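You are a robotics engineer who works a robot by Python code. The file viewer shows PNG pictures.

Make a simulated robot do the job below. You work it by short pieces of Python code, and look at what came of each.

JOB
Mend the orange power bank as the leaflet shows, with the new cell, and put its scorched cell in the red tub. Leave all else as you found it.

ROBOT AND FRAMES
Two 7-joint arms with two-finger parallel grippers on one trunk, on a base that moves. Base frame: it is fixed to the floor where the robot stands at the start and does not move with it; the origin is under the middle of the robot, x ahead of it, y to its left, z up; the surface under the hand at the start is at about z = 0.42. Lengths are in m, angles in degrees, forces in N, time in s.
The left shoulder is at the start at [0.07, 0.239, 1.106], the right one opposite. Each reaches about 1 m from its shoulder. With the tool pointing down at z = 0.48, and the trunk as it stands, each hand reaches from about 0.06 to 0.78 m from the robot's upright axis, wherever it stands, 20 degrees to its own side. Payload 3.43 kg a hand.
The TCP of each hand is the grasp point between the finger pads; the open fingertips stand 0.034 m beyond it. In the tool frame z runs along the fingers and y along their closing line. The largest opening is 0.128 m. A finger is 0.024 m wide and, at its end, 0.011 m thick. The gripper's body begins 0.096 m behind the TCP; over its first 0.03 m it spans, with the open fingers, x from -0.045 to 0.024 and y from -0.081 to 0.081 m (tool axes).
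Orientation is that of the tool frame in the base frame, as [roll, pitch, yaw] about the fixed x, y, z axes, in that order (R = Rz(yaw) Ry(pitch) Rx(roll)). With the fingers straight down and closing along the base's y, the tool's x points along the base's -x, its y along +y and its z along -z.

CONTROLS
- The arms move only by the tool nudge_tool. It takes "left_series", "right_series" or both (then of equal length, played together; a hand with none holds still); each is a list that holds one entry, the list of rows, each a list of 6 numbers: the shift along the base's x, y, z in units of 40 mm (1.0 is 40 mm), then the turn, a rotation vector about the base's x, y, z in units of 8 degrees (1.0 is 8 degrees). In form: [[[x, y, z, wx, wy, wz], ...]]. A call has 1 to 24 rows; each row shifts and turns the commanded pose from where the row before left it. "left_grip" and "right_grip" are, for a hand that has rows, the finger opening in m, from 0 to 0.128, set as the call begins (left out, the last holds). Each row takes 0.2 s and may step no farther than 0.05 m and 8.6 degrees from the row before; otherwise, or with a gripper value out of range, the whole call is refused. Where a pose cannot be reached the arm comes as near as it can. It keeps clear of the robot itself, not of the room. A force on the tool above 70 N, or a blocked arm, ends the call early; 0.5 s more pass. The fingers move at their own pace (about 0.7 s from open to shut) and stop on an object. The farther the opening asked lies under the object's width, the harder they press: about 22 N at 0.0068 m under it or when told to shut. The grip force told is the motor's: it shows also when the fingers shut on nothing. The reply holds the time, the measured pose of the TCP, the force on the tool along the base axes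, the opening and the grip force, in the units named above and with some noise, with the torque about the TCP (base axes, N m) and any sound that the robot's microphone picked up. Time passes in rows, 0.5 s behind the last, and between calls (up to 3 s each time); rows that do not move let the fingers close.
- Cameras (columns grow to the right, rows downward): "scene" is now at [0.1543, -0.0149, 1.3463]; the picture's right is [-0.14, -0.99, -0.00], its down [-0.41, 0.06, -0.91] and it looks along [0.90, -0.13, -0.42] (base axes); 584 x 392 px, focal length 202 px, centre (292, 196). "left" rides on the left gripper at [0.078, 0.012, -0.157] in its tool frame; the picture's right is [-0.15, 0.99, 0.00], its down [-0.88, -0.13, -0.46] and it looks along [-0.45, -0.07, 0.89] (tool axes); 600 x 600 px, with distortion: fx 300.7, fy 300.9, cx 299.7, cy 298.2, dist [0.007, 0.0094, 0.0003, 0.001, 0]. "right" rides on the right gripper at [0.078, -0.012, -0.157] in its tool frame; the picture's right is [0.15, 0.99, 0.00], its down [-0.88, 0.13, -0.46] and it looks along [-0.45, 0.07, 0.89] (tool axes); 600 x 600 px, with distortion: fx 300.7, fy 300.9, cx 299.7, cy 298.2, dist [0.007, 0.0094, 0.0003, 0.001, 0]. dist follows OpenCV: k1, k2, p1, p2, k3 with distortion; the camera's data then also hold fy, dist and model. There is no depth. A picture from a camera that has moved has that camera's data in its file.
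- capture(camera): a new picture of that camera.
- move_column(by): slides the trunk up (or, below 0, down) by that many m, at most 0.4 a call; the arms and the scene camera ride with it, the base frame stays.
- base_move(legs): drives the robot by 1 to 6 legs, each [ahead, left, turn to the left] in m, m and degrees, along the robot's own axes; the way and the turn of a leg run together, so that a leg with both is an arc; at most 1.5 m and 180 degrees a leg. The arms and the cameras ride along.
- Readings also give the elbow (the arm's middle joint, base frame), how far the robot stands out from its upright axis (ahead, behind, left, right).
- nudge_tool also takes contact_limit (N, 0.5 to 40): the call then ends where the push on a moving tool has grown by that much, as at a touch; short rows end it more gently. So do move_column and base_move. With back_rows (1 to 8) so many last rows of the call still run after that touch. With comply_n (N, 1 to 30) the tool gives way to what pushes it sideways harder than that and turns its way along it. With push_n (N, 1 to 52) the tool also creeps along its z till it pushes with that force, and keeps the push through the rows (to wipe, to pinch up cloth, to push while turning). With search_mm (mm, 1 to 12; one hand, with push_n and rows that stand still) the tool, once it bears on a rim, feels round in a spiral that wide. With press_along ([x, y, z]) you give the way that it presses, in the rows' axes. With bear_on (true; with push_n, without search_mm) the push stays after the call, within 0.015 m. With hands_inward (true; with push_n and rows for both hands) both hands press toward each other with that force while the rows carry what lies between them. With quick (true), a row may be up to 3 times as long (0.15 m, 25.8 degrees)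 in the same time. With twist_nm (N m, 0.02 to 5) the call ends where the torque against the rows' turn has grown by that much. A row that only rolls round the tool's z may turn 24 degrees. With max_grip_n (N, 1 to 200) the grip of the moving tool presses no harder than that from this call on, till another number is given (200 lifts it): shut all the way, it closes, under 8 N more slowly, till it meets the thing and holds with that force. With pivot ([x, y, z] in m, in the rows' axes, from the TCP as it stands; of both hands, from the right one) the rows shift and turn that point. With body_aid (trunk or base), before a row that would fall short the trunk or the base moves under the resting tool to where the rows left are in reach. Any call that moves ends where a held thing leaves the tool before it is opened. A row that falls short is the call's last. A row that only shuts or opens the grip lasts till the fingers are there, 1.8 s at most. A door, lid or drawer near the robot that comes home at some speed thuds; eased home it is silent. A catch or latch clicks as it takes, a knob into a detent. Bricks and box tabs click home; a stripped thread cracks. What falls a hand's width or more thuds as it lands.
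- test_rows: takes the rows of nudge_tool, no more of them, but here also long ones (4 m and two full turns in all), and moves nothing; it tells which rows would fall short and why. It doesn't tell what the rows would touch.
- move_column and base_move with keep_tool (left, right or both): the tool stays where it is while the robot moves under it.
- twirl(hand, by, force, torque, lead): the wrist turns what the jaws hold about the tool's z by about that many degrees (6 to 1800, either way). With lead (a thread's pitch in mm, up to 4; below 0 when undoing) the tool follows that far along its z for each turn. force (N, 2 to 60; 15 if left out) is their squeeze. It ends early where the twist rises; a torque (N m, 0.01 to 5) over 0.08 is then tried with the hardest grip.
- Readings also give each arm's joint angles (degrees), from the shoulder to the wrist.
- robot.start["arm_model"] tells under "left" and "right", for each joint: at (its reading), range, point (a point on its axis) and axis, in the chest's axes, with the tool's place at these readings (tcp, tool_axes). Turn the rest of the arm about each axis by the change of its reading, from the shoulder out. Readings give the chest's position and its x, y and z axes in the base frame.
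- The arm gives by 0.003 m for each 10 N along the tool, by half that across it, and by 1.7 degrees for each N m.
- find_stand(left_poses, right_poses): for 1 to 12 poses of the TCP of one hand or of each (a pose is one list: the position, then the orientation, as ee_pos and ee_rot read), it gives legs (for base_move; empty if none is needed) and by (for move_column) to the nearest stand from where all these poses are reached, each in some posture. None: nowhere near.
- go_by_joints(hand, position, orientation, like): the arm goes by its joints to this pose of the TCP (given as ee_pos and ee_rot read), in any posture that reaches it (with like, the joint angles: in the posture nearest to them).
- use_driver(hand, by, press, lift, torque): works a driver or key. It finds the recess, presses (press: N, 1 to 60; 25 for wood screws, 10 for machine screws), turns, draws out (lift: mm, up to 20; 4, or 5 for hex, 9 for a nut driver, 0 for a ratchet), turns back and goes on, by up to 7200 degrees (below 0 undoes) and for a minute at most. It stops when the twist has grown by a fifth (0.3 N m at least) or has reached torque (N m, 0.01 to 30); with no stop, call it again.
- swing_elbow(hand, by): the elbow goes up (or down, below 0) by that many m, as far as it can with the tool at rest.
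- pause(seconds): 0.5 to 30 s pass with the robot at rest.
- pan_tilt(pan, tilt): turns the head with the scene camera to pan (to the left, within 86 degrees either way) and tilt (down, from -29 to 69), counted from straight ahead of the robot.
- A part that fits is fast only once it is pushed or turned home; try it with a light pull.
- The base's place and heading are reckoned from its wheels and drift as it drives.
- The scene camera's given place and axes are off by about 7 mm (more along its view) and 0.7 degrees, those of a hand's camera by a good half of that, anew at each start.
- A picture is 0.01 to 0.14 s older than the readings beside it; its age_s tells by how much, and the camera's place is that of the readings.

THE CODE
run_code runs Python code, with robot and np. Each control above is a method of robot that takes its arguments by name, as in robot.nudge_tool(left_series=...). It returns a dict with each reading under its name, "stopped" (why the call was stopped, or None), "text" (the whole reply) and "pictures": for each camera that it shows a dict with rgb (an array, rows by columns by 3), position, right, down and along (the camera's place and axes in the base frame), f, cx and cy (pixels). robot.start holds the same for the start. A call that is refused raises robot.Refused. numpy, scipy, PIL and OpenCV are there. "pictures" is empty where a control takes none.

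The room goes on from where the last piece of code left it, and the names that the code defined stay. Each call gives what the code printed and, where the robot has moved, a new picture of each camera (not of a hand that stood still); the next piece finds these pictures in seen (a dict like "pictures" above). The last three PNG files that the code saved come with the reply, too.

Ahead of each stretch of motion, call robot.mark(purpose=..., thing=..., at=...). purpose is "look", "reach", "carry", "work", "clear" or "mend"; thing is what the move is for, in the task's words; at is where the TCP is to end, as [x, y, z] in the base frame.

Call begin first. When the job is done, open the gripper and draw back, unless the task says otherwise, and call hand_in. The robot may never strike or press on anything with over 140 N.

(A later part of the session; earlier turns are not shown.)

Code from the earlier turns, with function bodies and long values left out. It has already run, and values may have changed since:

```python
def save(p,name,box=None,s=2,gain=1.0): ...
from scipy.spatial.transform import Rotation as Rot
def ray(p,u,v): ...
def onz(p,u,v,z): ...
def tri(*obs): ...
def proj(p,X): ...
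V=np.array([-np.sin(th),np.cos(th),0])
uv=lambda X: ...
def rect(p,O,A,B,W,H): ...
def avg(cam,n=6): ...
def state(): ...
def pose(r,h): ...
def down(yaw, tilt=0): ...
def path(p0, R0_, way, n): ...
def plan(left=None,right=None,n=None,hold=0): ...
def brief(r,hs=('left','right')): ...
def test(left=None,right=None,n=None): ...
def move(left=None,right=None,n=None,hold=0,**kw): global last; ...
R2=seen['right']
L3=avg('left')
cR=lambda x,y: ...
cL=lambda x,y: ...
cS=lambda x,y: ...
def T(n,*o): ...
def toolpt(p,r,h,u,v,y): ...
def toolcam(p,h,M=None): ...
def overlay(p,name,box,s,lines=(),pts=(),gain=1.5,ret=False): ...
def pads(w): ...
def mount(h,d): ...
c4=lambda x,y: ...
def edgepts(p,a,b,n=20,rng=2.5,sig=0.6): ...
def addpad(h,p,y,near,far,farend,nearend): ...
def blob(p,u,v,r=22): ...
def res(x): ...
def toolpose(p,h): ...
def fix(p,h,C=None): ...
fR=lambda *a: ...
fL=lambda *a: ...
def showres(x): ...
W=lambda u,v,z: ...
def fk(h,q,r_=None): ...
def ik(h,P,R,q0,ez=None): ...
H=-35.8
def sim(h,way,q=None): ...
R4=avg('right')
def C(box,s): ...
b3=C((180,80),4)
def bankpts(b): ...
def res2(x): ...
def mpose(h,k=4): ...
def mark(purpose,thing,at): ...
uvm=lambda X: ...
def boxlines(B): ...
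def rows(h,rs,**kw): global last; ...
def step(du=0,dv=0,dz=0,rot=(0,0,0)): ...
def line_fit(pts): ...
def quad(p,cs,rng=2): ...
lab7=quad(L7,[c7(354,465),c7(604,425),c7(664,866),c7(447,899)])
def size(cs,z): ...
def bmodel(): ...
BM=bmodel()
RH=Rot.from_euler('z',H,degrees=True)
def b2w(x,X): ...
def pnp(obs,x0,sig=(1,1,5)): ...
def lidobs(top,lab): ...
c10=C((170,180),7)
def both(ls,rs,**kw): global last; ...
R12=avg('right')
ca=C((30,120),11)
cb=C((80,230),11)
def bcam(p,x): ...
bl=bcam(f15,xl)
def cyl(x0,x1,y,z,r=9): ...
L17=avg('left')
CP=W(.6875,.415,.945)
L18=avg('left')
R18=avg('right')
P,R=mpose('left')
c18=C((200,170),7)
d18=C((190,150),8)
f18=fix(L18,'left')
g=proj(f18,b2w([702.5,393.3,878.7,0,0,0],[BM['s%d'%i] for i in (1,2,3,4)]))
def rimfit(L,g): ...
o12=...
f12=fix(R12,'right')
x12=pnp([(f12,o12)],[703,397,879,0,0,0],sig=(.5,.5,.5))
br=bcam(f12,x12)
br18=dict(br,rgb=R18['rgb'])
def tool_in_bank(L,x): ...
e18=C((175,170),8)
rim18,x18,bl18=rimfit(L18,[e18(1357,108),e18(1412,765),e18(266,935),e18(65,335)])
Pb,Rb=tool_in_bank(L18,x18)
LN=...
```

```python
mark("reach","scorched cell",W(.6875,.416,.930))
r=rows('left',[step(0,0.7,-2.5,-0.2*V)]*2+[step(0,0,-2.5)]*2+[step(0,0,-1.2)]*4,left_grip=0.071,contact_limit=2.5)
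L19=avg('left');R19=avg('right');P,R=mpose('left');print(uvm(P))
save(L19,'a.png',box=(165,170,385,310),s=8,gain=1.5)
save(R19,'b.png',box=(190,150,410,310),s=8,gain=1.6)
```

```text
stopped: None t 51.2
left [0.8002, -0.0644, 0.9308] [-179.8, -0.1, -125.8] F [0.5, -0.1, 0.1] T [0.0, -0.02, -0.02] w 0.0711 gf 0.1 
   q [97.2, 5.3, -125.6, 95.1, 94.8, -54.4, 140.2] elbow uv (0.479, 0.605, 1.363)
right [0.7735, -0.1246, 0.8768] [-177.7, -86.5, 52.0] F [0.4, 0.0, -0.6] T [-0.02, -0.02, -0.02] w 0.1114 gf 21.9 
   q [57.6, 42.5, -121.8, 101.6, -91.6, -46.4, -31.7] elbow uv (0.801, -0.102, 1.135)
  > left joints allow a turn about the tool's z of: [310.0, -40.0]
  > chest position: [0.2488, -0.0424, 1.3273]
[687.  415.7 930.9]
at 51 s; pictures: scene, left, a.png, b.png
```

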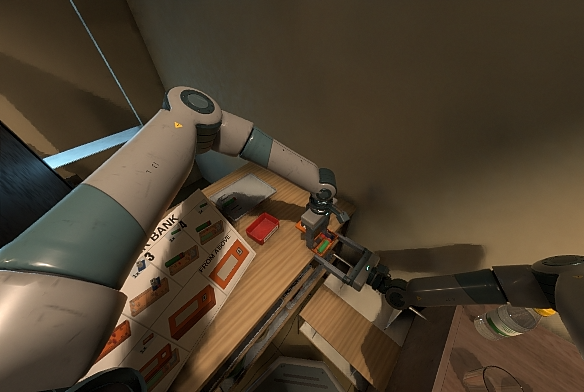

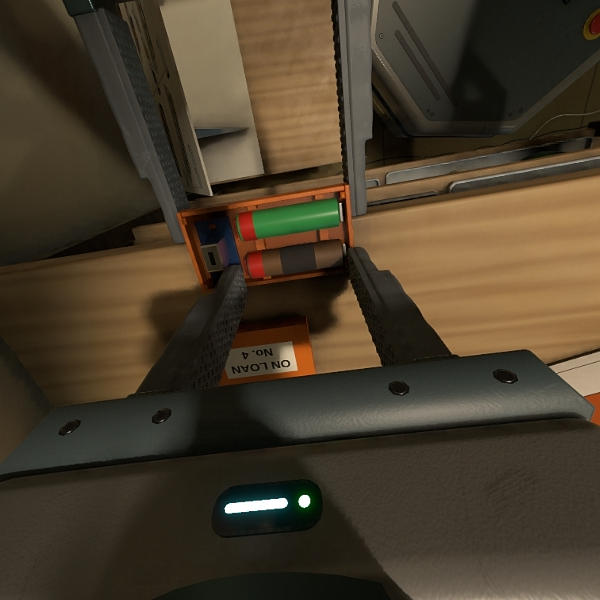

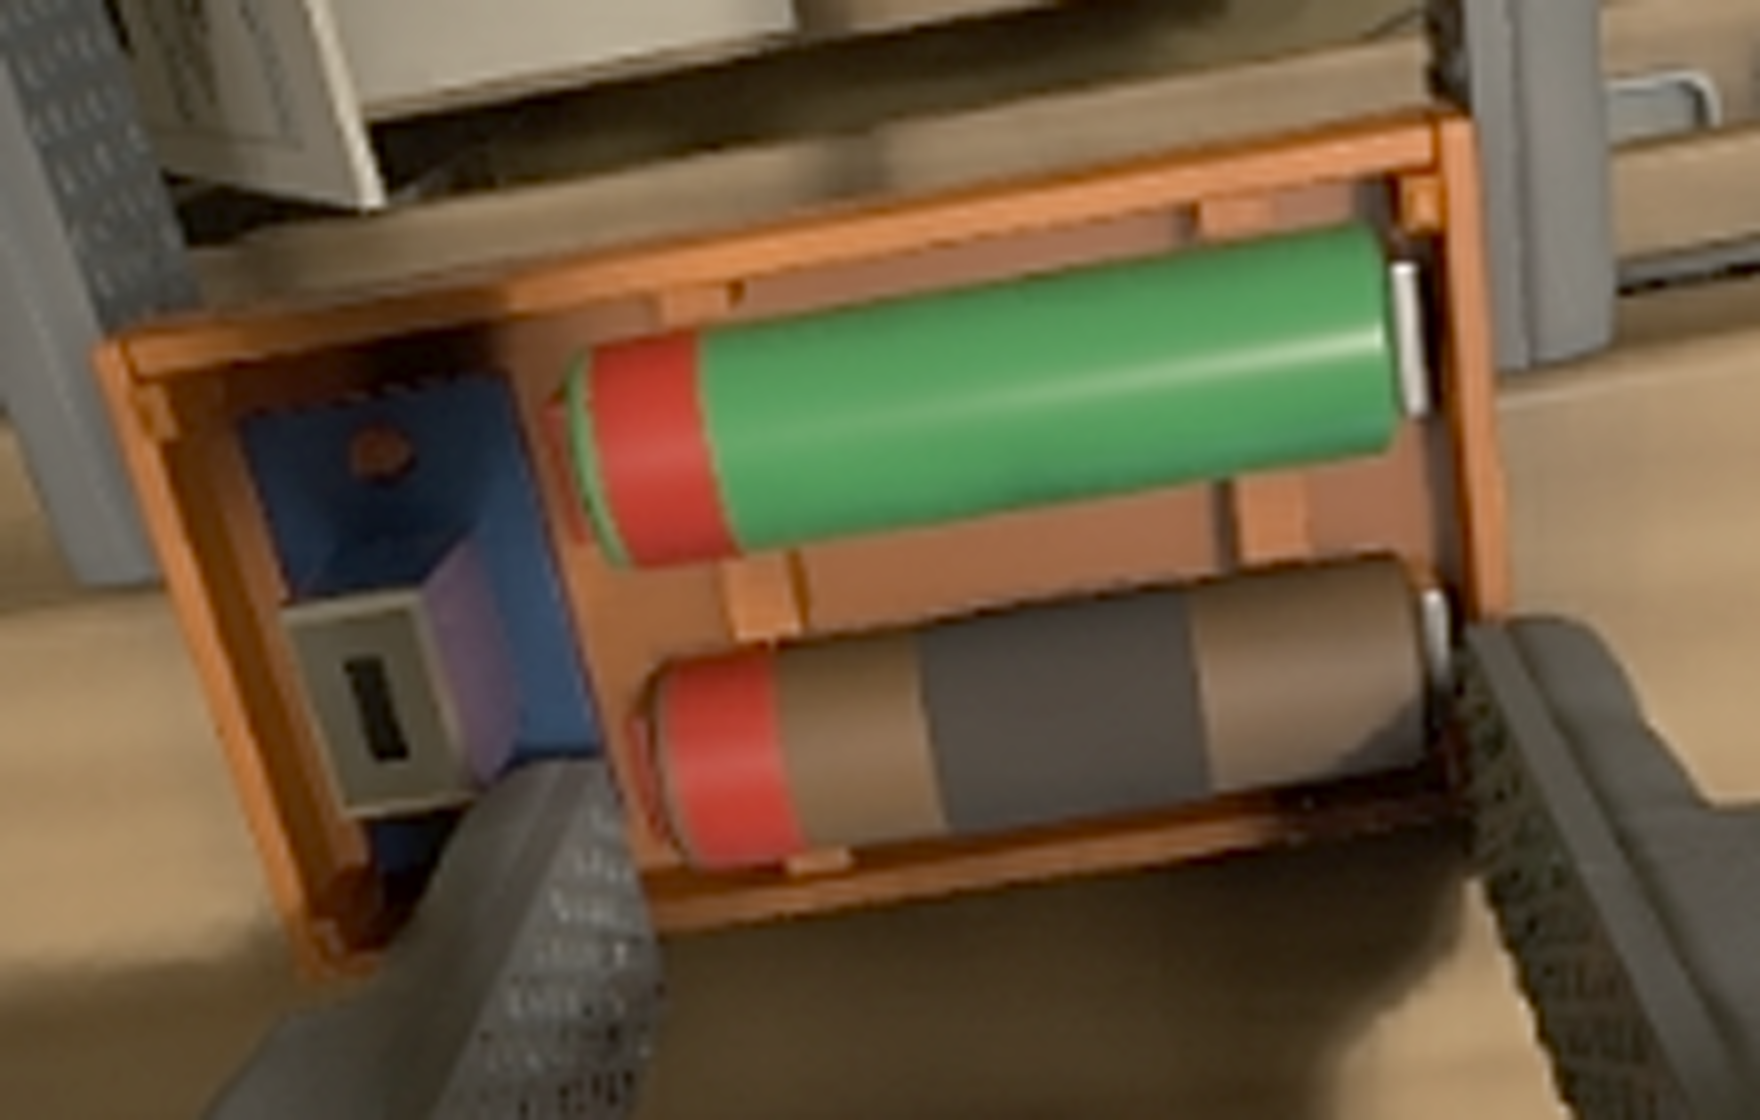

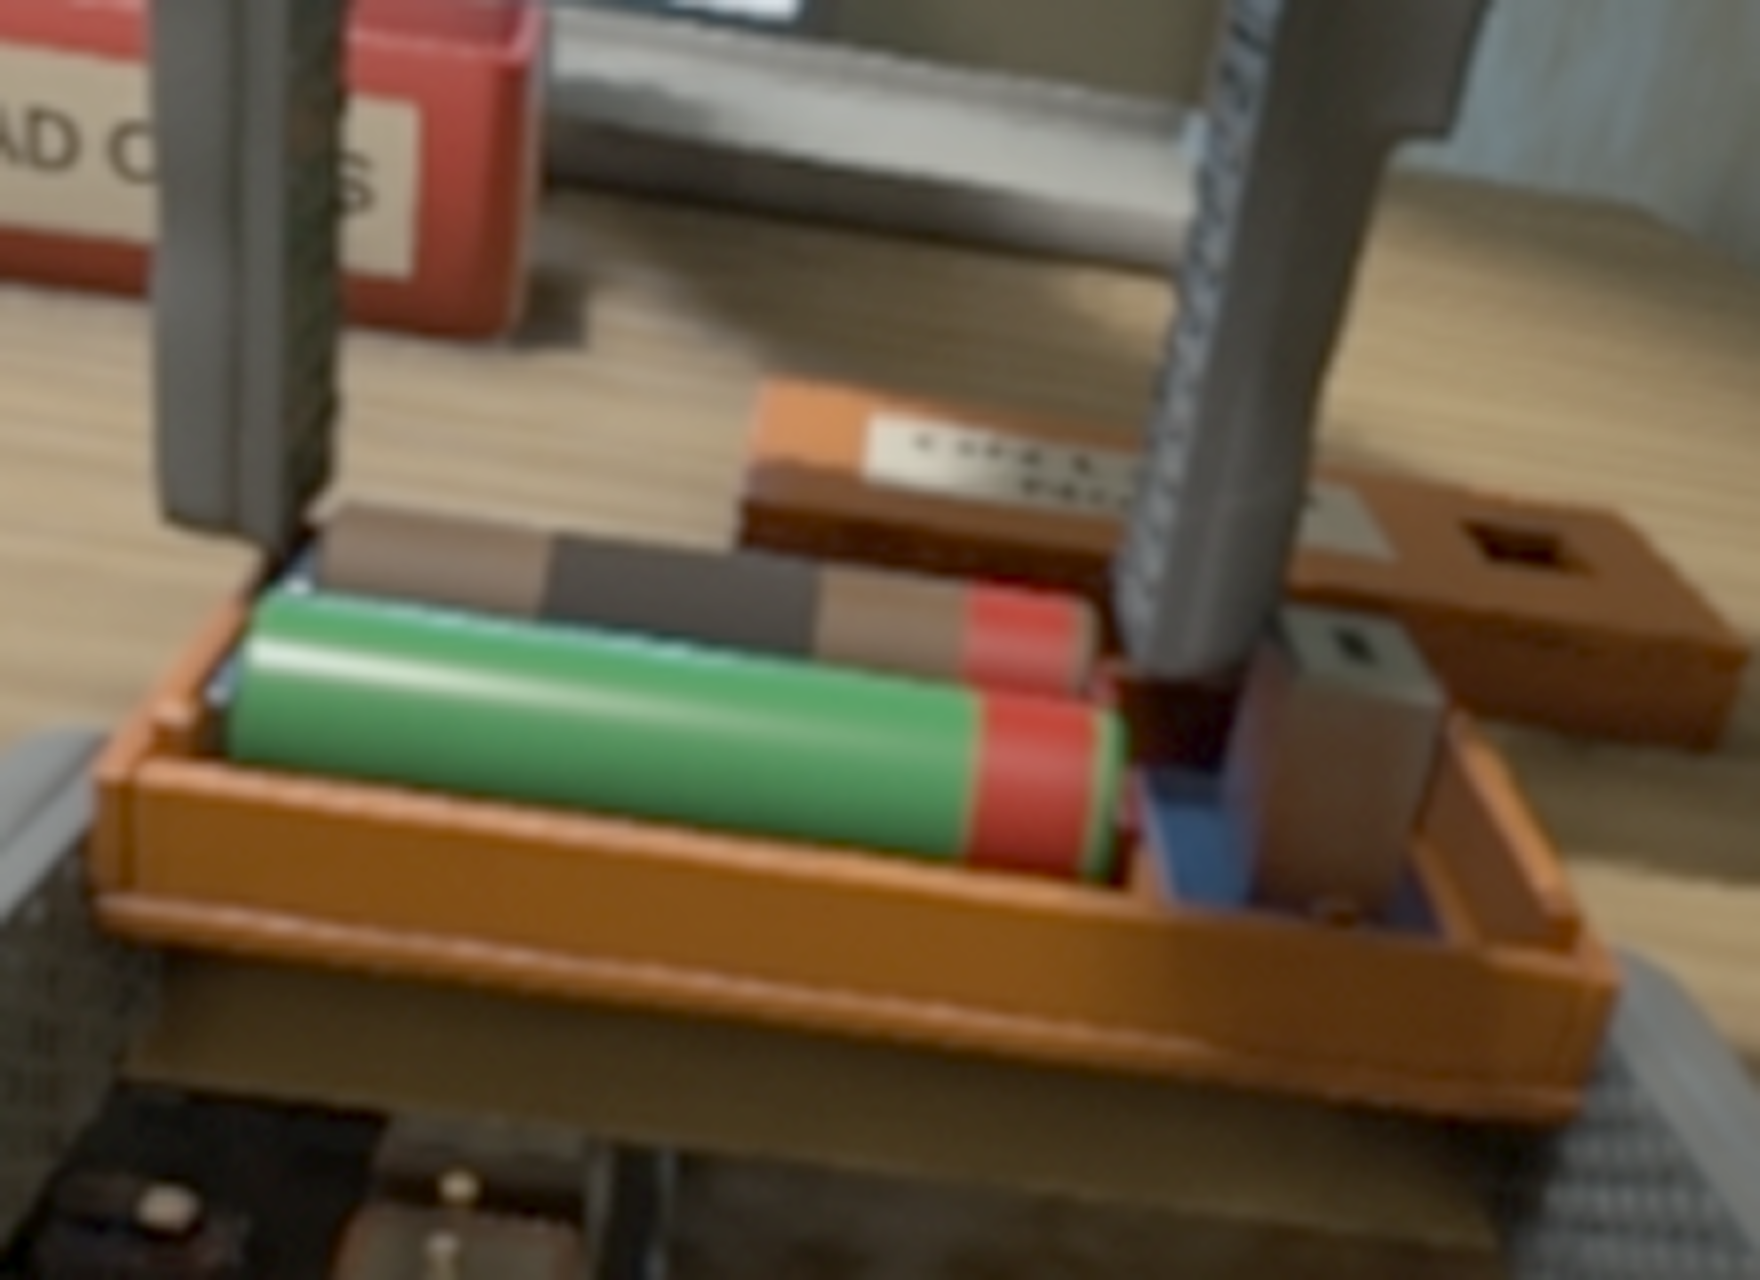

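```python
c19=C((165,170),8)
rim19,x19,bl19=rimfit(L19,[c19(1470,112),c19(1527,810),c19(303,985),c19(90,348)])
print('fingers',tri((bl19,*c19(1462,627)),(br18,*d18(277,550))),tri((bl19,*c19(607,757)),(br18,*d18(1143,680))))
print('plate',tri((bl19,*c19(1432,590)),(br18,*d18(296,588))))
print('post',tri((bl19,*c19(1424,203)),(br18,*d18(174,712))))
Pb,Rb=tool_in_bank(L19,x19);print('tips',Pb+Rb.apply([[12,35.5,34],[12,-35.5,34]]))
```

```text
pose [702.28 394.6  877.23   0.27   0.17  -0.06] rms 1.07
fingers (array([-51.2574,   9.9526,  17.0312]), [0.0674, 0.0674]) (array([21.9745, 10.4442, 16.367 ]), [0.0878, 0.0878])
plate (array([-49.1609,   7.0944,  15.0004]), [0.0555, 0.0555])
post (array([-51.2195, -23.661 ,  15.0136]), [0.0701, 0.0701])
tips [[-50.3759   8.9798  19.4875]
 [ 20.6228   8.9926  19.9266]]
at 51 s; pictures: none, as the robot has not moved
```

```python
r=rows('left',[step(-0.1,0,-0.5)]*2,contact_limit=1.5)
print(uvm(mpose('left')[0]))
r=rows('left',[step()],left_grip=0.0)
L20=avg('left');R20=avg('right');P,R=mpose('left');print(uvm(P));CELLHOME=(P,R)
save(L20,'a.png',box=(165,170,385,310),s=8,gain=1.5)
save(R20,'b.png',box=(190,150,410,310),s=8,gain=1.6)
```

```text
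stopped: stopped in row 2 (left hand): the force on the tool changed by as much as was asked; the commanded pose now lies on the row's line, as far along as the tool got t 52.4
left [0.8003, -0.0642, 0.9304] [-179.8, -0.1, -125.8] F [1.4, 1.3, 0.3] T [-0.03, 0.0, -0.01] w 0.0711 gf 0.1 
   q [97.2, 5.3, -125.6, 95.0, 94.8, -54.4, 140.1] elbow uv (0.479, 0.605, 1.363)
right [0.7735, -0.1245, 0.8768] [-177.8, -86.5, 52.1] F [0.5, 0.9, -1.1] T [-0.02, 0.03, 0.01] w 0.1114 gf 22.3 
   q [57.6, 42.5, -121.8, 101.6, -91.6, -46.3, -31.7] elbow uv (0.801, -0.102, 1.135)
  > left joints allow a turn about the tool's z of: [310.0, -40.0]
  > chest position: [0.2489, -0.0422, 1.3272]
  > stopped in row 2 (left hand): the force on the tool changed by as much as was asked; the commanded pose now lies on the row's line, as far along as the tool got
[687.  415.9 930.5]
stopped: None t 53.3
left [0.8003, -0.0641, 0.9305] [-179.9, -0.1, -125.9] F [-0.2, 0.4, -0.1] T [-0.05, -0.01, -0.02] w 0.064 gf 21.7 
   q [97.2, 5.3, -125.6, 95.0, 94.9, -54.5, 140.0] elbow uv (0.479, 0.605, 1.363)
right [0.7751, -0.1253, 0.8771] [-176.9, -86.4, 51.1] F [0.3, -1.2, -0.8] T [0.01, 0.01, -0.02] w 0.1114 gf 21.9 
   q [57.6, 42.5, -121.8, 101.6, -91.6, -46.4, -31.7] elbow uv (0.801, -0.102, 1.135)
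  > left_mean force: [-0.2, 0.45, 0.4]
  > right_mean force: [0.35, -0.23, -0.69]
  > left joints allow a turn about the tool's z of: [310.0, -40.0]
  > chest position: [0.2489, -0.0422, 1.3273]
[686.9 416.  930.6]
at 53 s; pictures: scene, left, a.png, b.png
```

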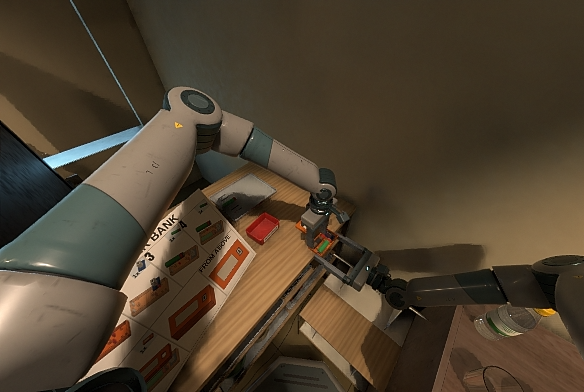

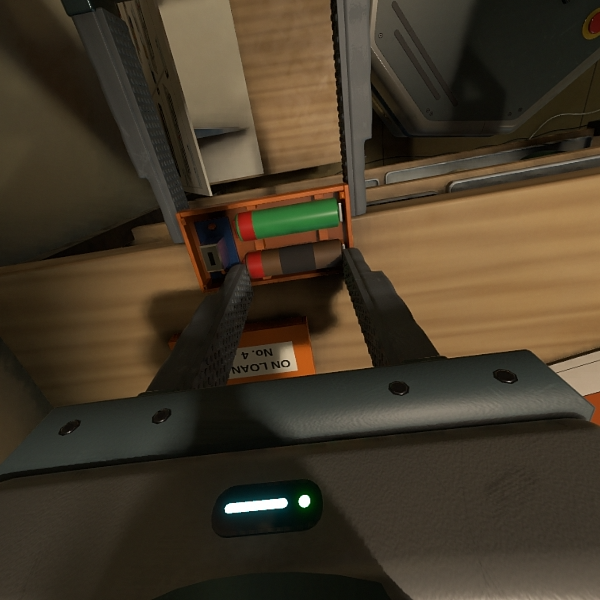

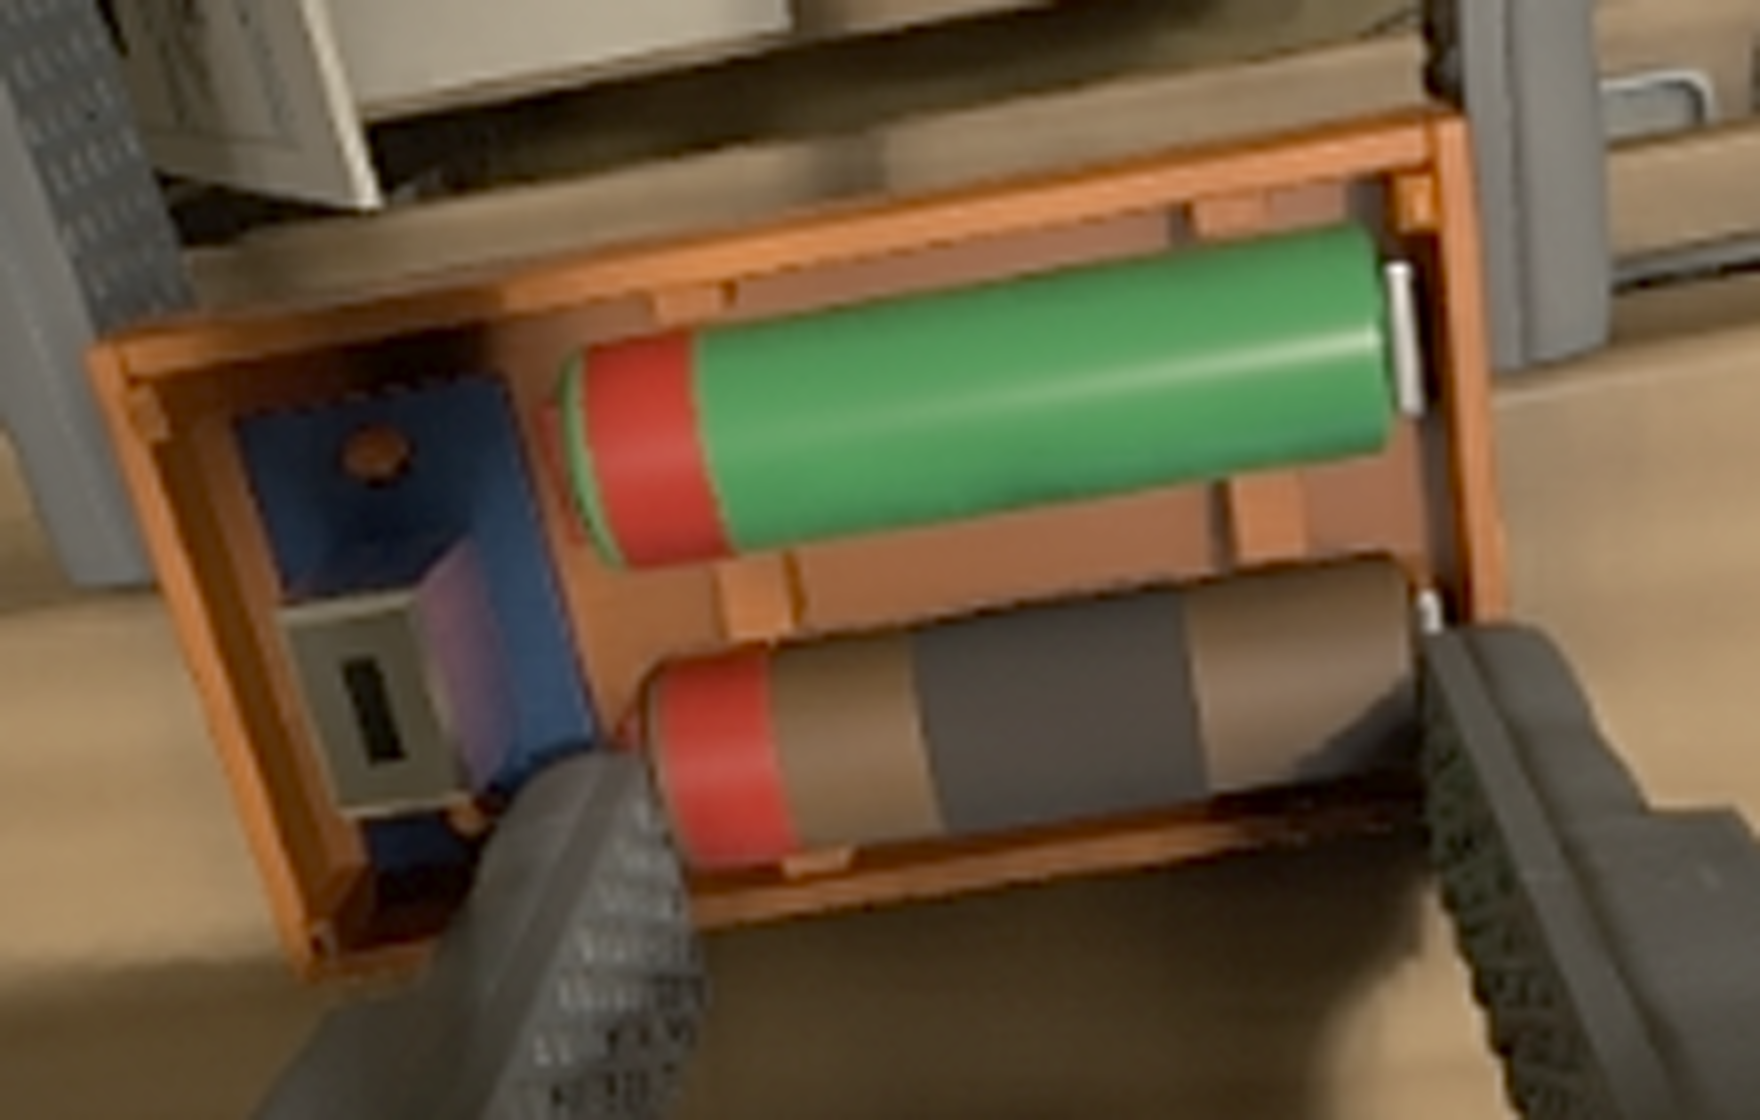

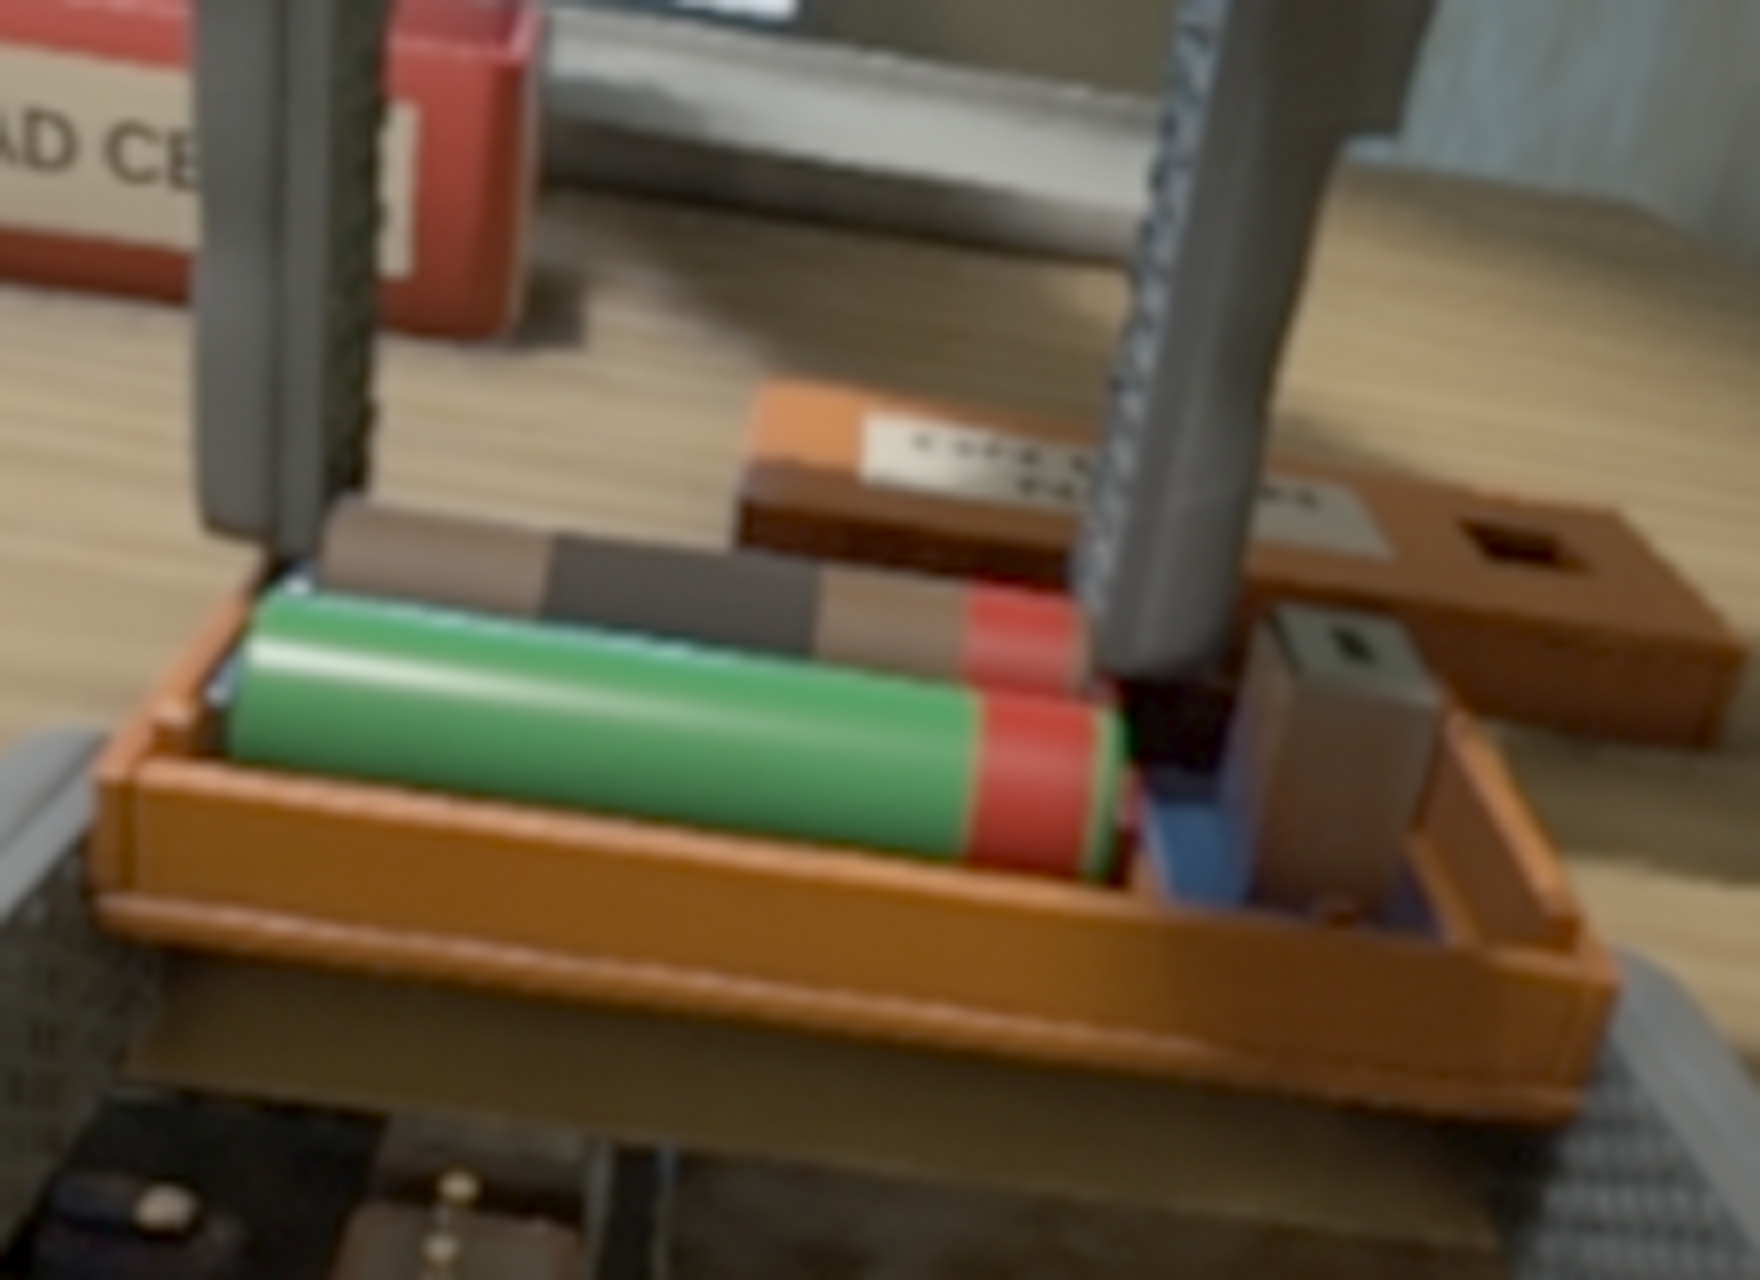

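```python
mark("work","scorched cell",W(.687,.416,.9386))
r=rows('left',[step(0,0,1)]*8+[step()]*2)
L21=avg('left');R21=avg('right');print(uvm(mpose('left')[0]))
save(L21,'a.png',box=(165,170,385,310),s=6,gain=1.5)
save(R21,'b.png',box=(190,150,410,310),s=6,gain=1.6)
```

```text
stopped: None t 55.4
left [0.8009, -0.0638, 0.9373] [180.0, 0.0, -125.9] F [0.4, 0.6, -6.3] T [0.07, -0.04, -0.02] w 0.064 gf 21.7 
   q [97.6, 5.5, -125.3, 95.2, 95.3, -55.0, 139.9] elbow uv (0.479, 0.606, 1.364)
right [0.7763, -0.1247, 0.8788] [-174.3, -87.1, 48.6] F [0.8, 0.1, 4.4] T [0.28, -0.06, -0.03] w 0.1114 gf 21.9 
   q [57.4, 42.4, -121.7, 101.4, -92.2, -47.0, -31.2] elbow uv (0.798, -0.102, 1.131)
  > left_mean force: [-0.41, -0.31, -6.78]
  > right_mean force: [0.4, 0.21, 4.92]
  > left joints allow a turn about the tool's z of: [310.0, -30.0]
  > chest position: [0.249, -0.0422, 1.3273]
[687.4 416.1 936.8]
at 55 s; pictures: scene, left, a.png, b.png
```

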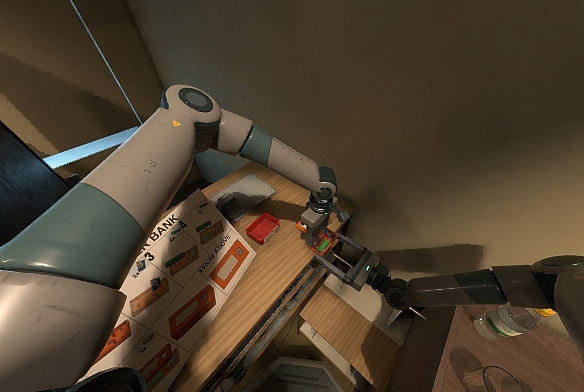

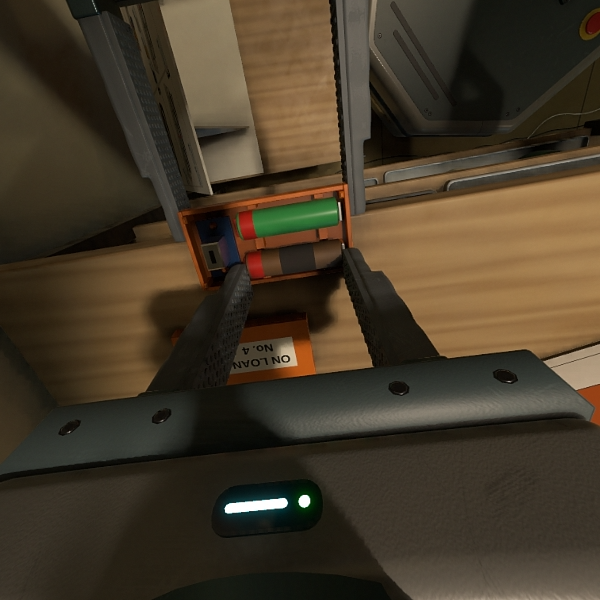

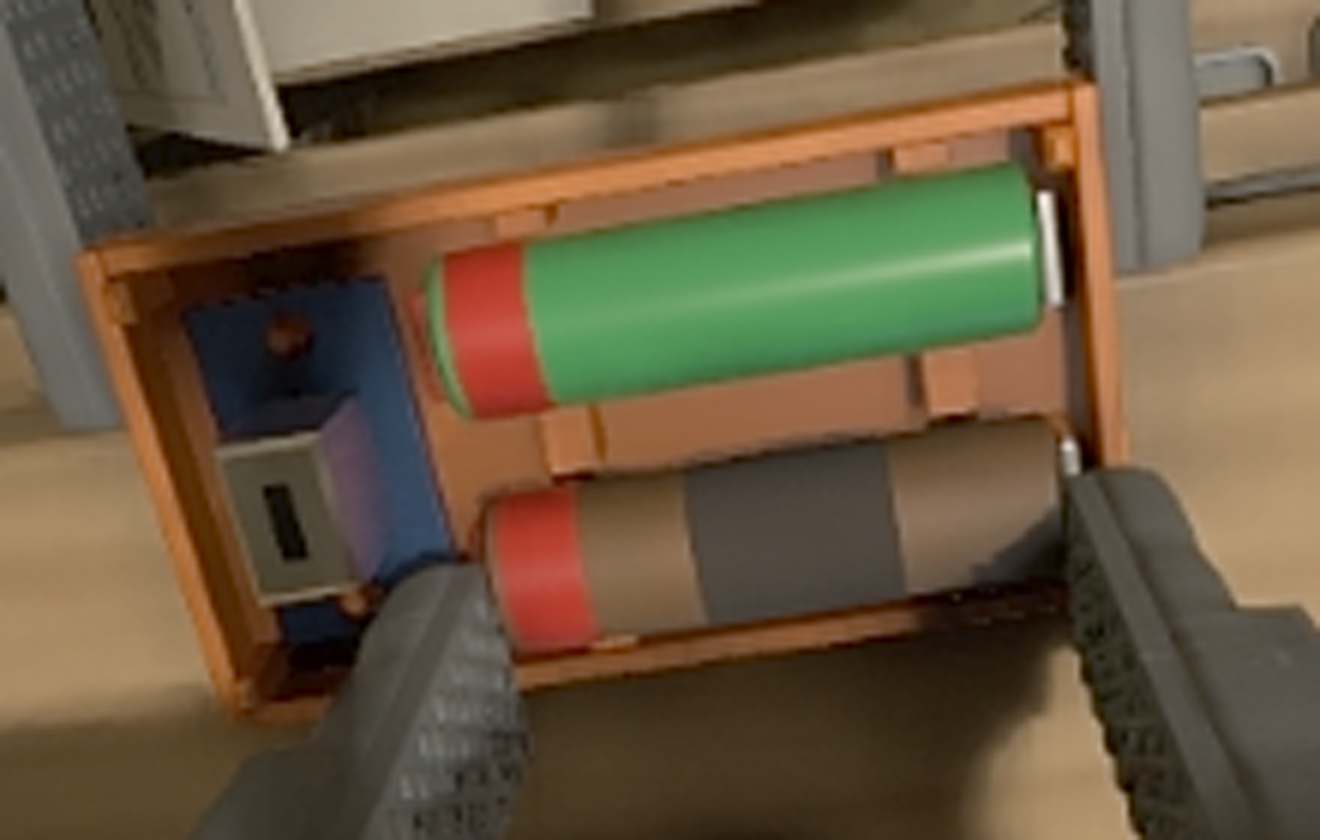

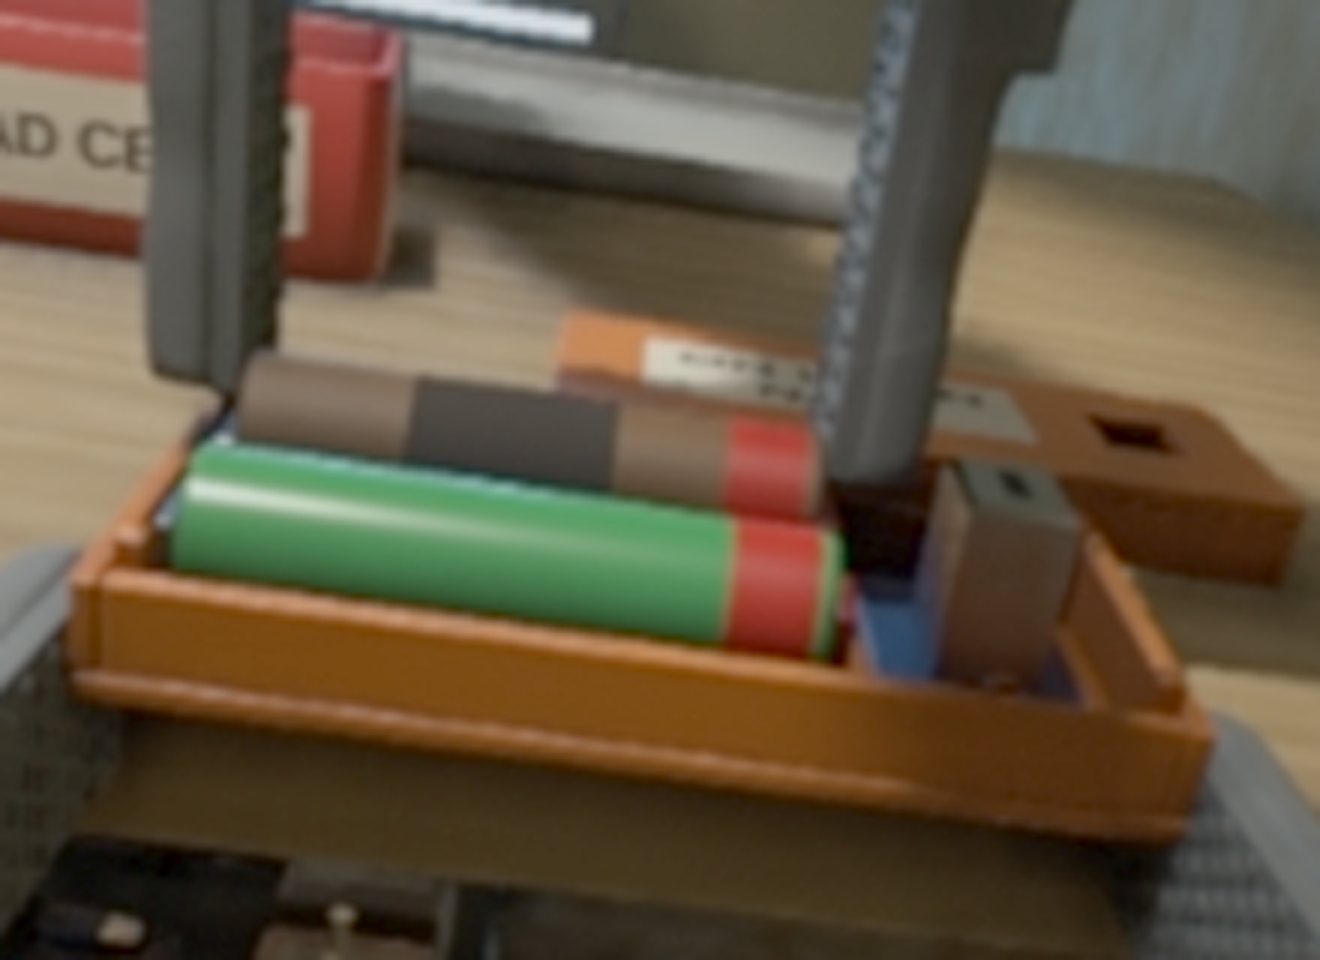

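```python
mark("work","scorched cell",W(.687,.416,.945))
r=rows('left',[step(0,0,1)]*6+[step()]*2)
L21=avg('left');R21=avg('right');print(uvm(mpose('left')[0]))
save(L21,'a.png',box=(165,170,385,310),s=6,gain=1.5)
save(R21,'b.png',box=(190,150,410,310),s=6,gain=1.6)
```

```text
stopped: None t 57.1
left [0.8007, -0.0638, 0.9435] [-179.9, -0.1, -125.9] F [0.5, 0.7, -0.4] T [-0.01, -0.02, 0.0] w 0.064 gf 21.9 
   q [98.2, 5.8, -124.8, 95.6, 95.8, -55.5, 139.8] elbow uv (0.478, 0.609, 1.368)
right [0.775, -0.1244, 0.8774] [-177.7, -86.4, 51.8] F [-0.6, 1.0, -0.5] T [0.02, -0.01, 0.0] w 0.1114 gf 21.7 
   q [57.5, 42.5, -121.8, 101.6, -91.7, -46.4, -31.7] elbow uv (0.796, -0.101, 1.131)
  > left_mean force: [-0.28, 0.38, -0.47]
  > right_mean force: [0.03, 0.03, -0.3]
  > left joints allow a turn about the tool's z of: [310.0, -30.0]
  > chest position: [0.2488, -0.0422, 1.3273]
  > heard: pop
[687.3 416.  943.6]
at 57 s; pictures: scene, right, left, a.png, b.png
```

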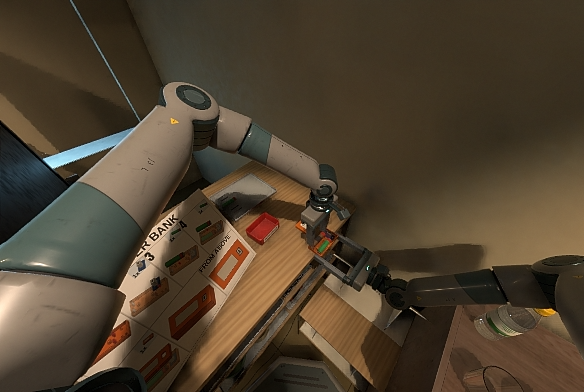

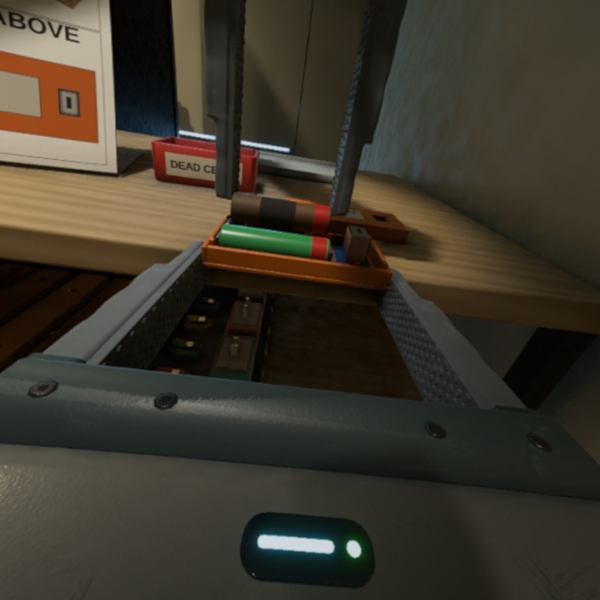

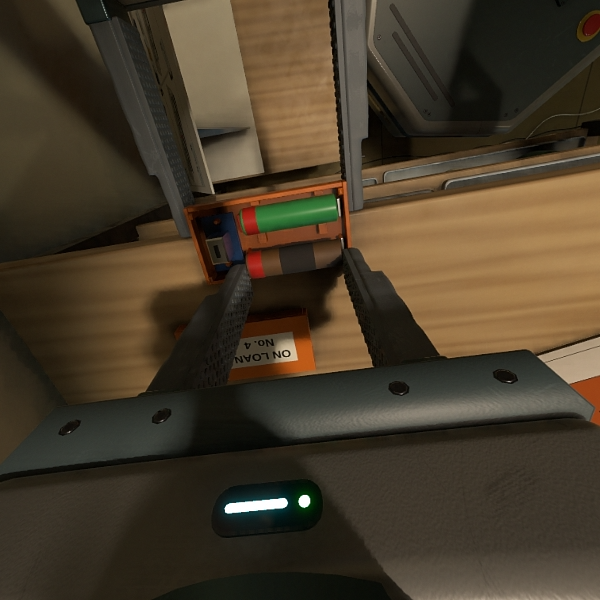

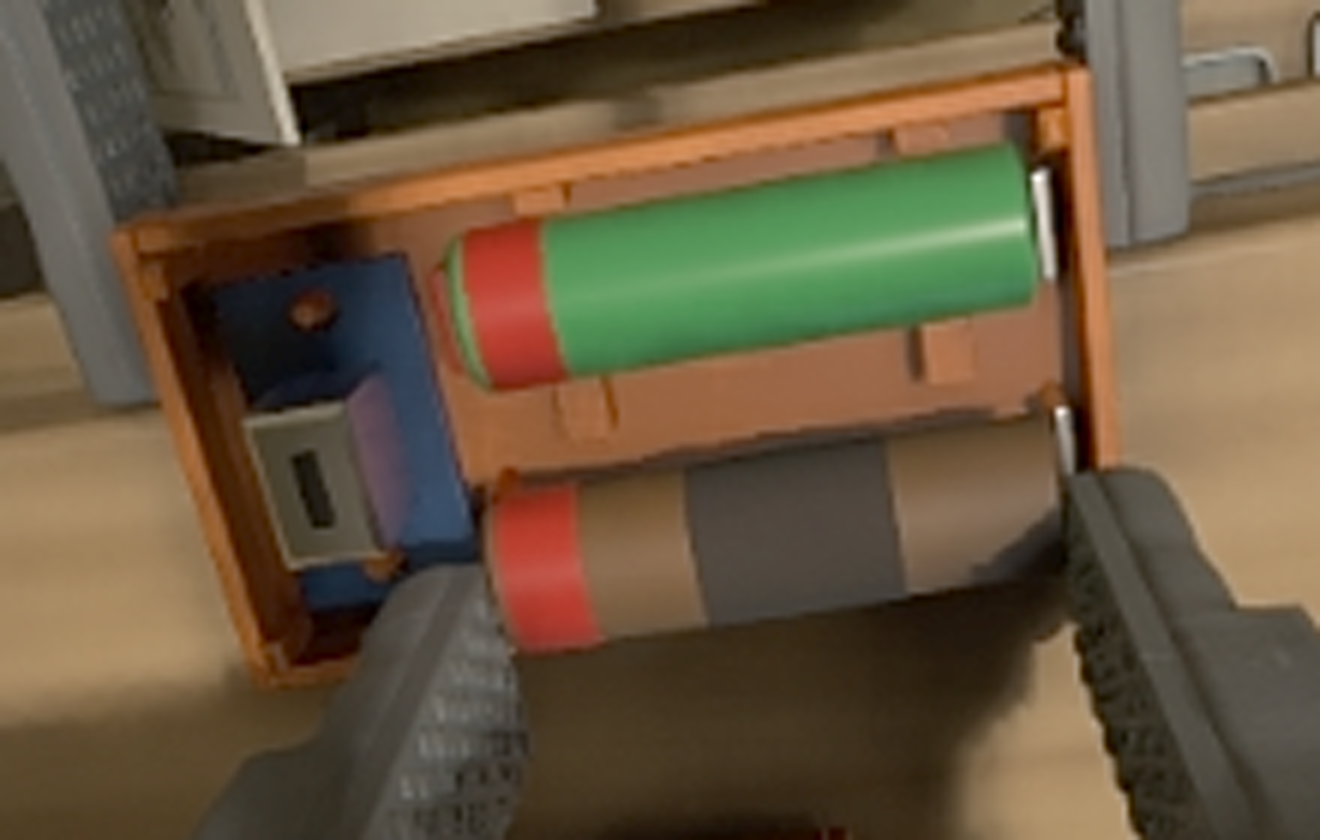

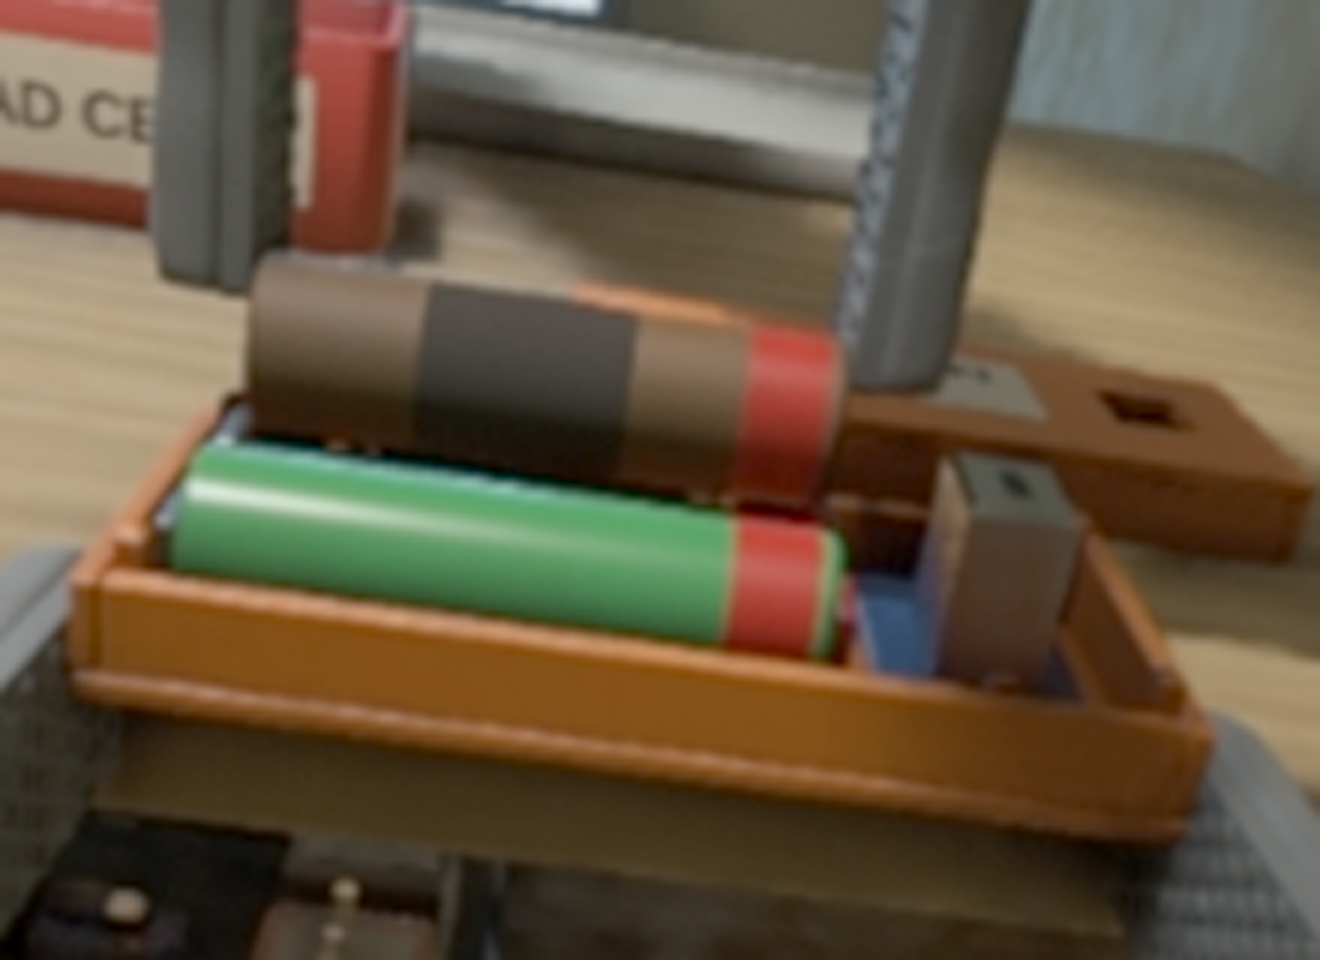

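```python
fl3=fix(L3,'left');f4=fix(R4,'right');f2=fix(R2,'right')
save(R4,'a.png',box=(150,105,380,235),s=8,gain=1.6)
for z in (.912,.916):
    print([uvm(onz(fl3,*b3(*q),z)) for q in [(556,452),(712,513),(617,726),(476,673)]])
    print([uvm(onz(f4,*q,z)) for q in [(205,191),(214,165),(290,173),(291,198)]])
T('leafBR',(fl3,*b3(573,378)),(f4,178.5,215.5))
for z in (1.14,1.16): print('TR',uvm(onz(fl3,*b3(1133,553),z)))
print('cell',uvm(onz(f4,251,139,.891)),uvm(onz(f4,285,143.5,.891)))
```

```text
[array([538.2, 550.5, 912. ]), array([528.7, 630.6, 912. ]), array([642.8, 644.1, 912. ]), array([650.6, 565.6, 912. ])]
[array([539.9, 566. , 912. ]), array([533.3, 641.9, 912. ]), array([644.5, 655.3, 912. ]), array([651. , 581.8, 912. ])]
[array([537.8, 550. , 916. ]), array([528.4, 629.6, 916. ]), array([641.8, 642.9, 916. ]), array([649.5, 565. , 916. ])]
[array([542. , 559.1, 916. ]), array([535.6, 633.4, 916. ]), array([644.6, 646.6, 916. ]), array([651. , 574.6, 916. ])]
leafBR [0.7309 0.1451 0.8831] (0.508, 0.545, 0.883) [0.0004, 0.0004]
TR [ 464.6  691.  1140. ]
TR [ 465.7  679.4 1160. ]
cell [560.4 816.8 891. ] [625.5 822.6 891. ]
at 57 s; pictures: a.png
```

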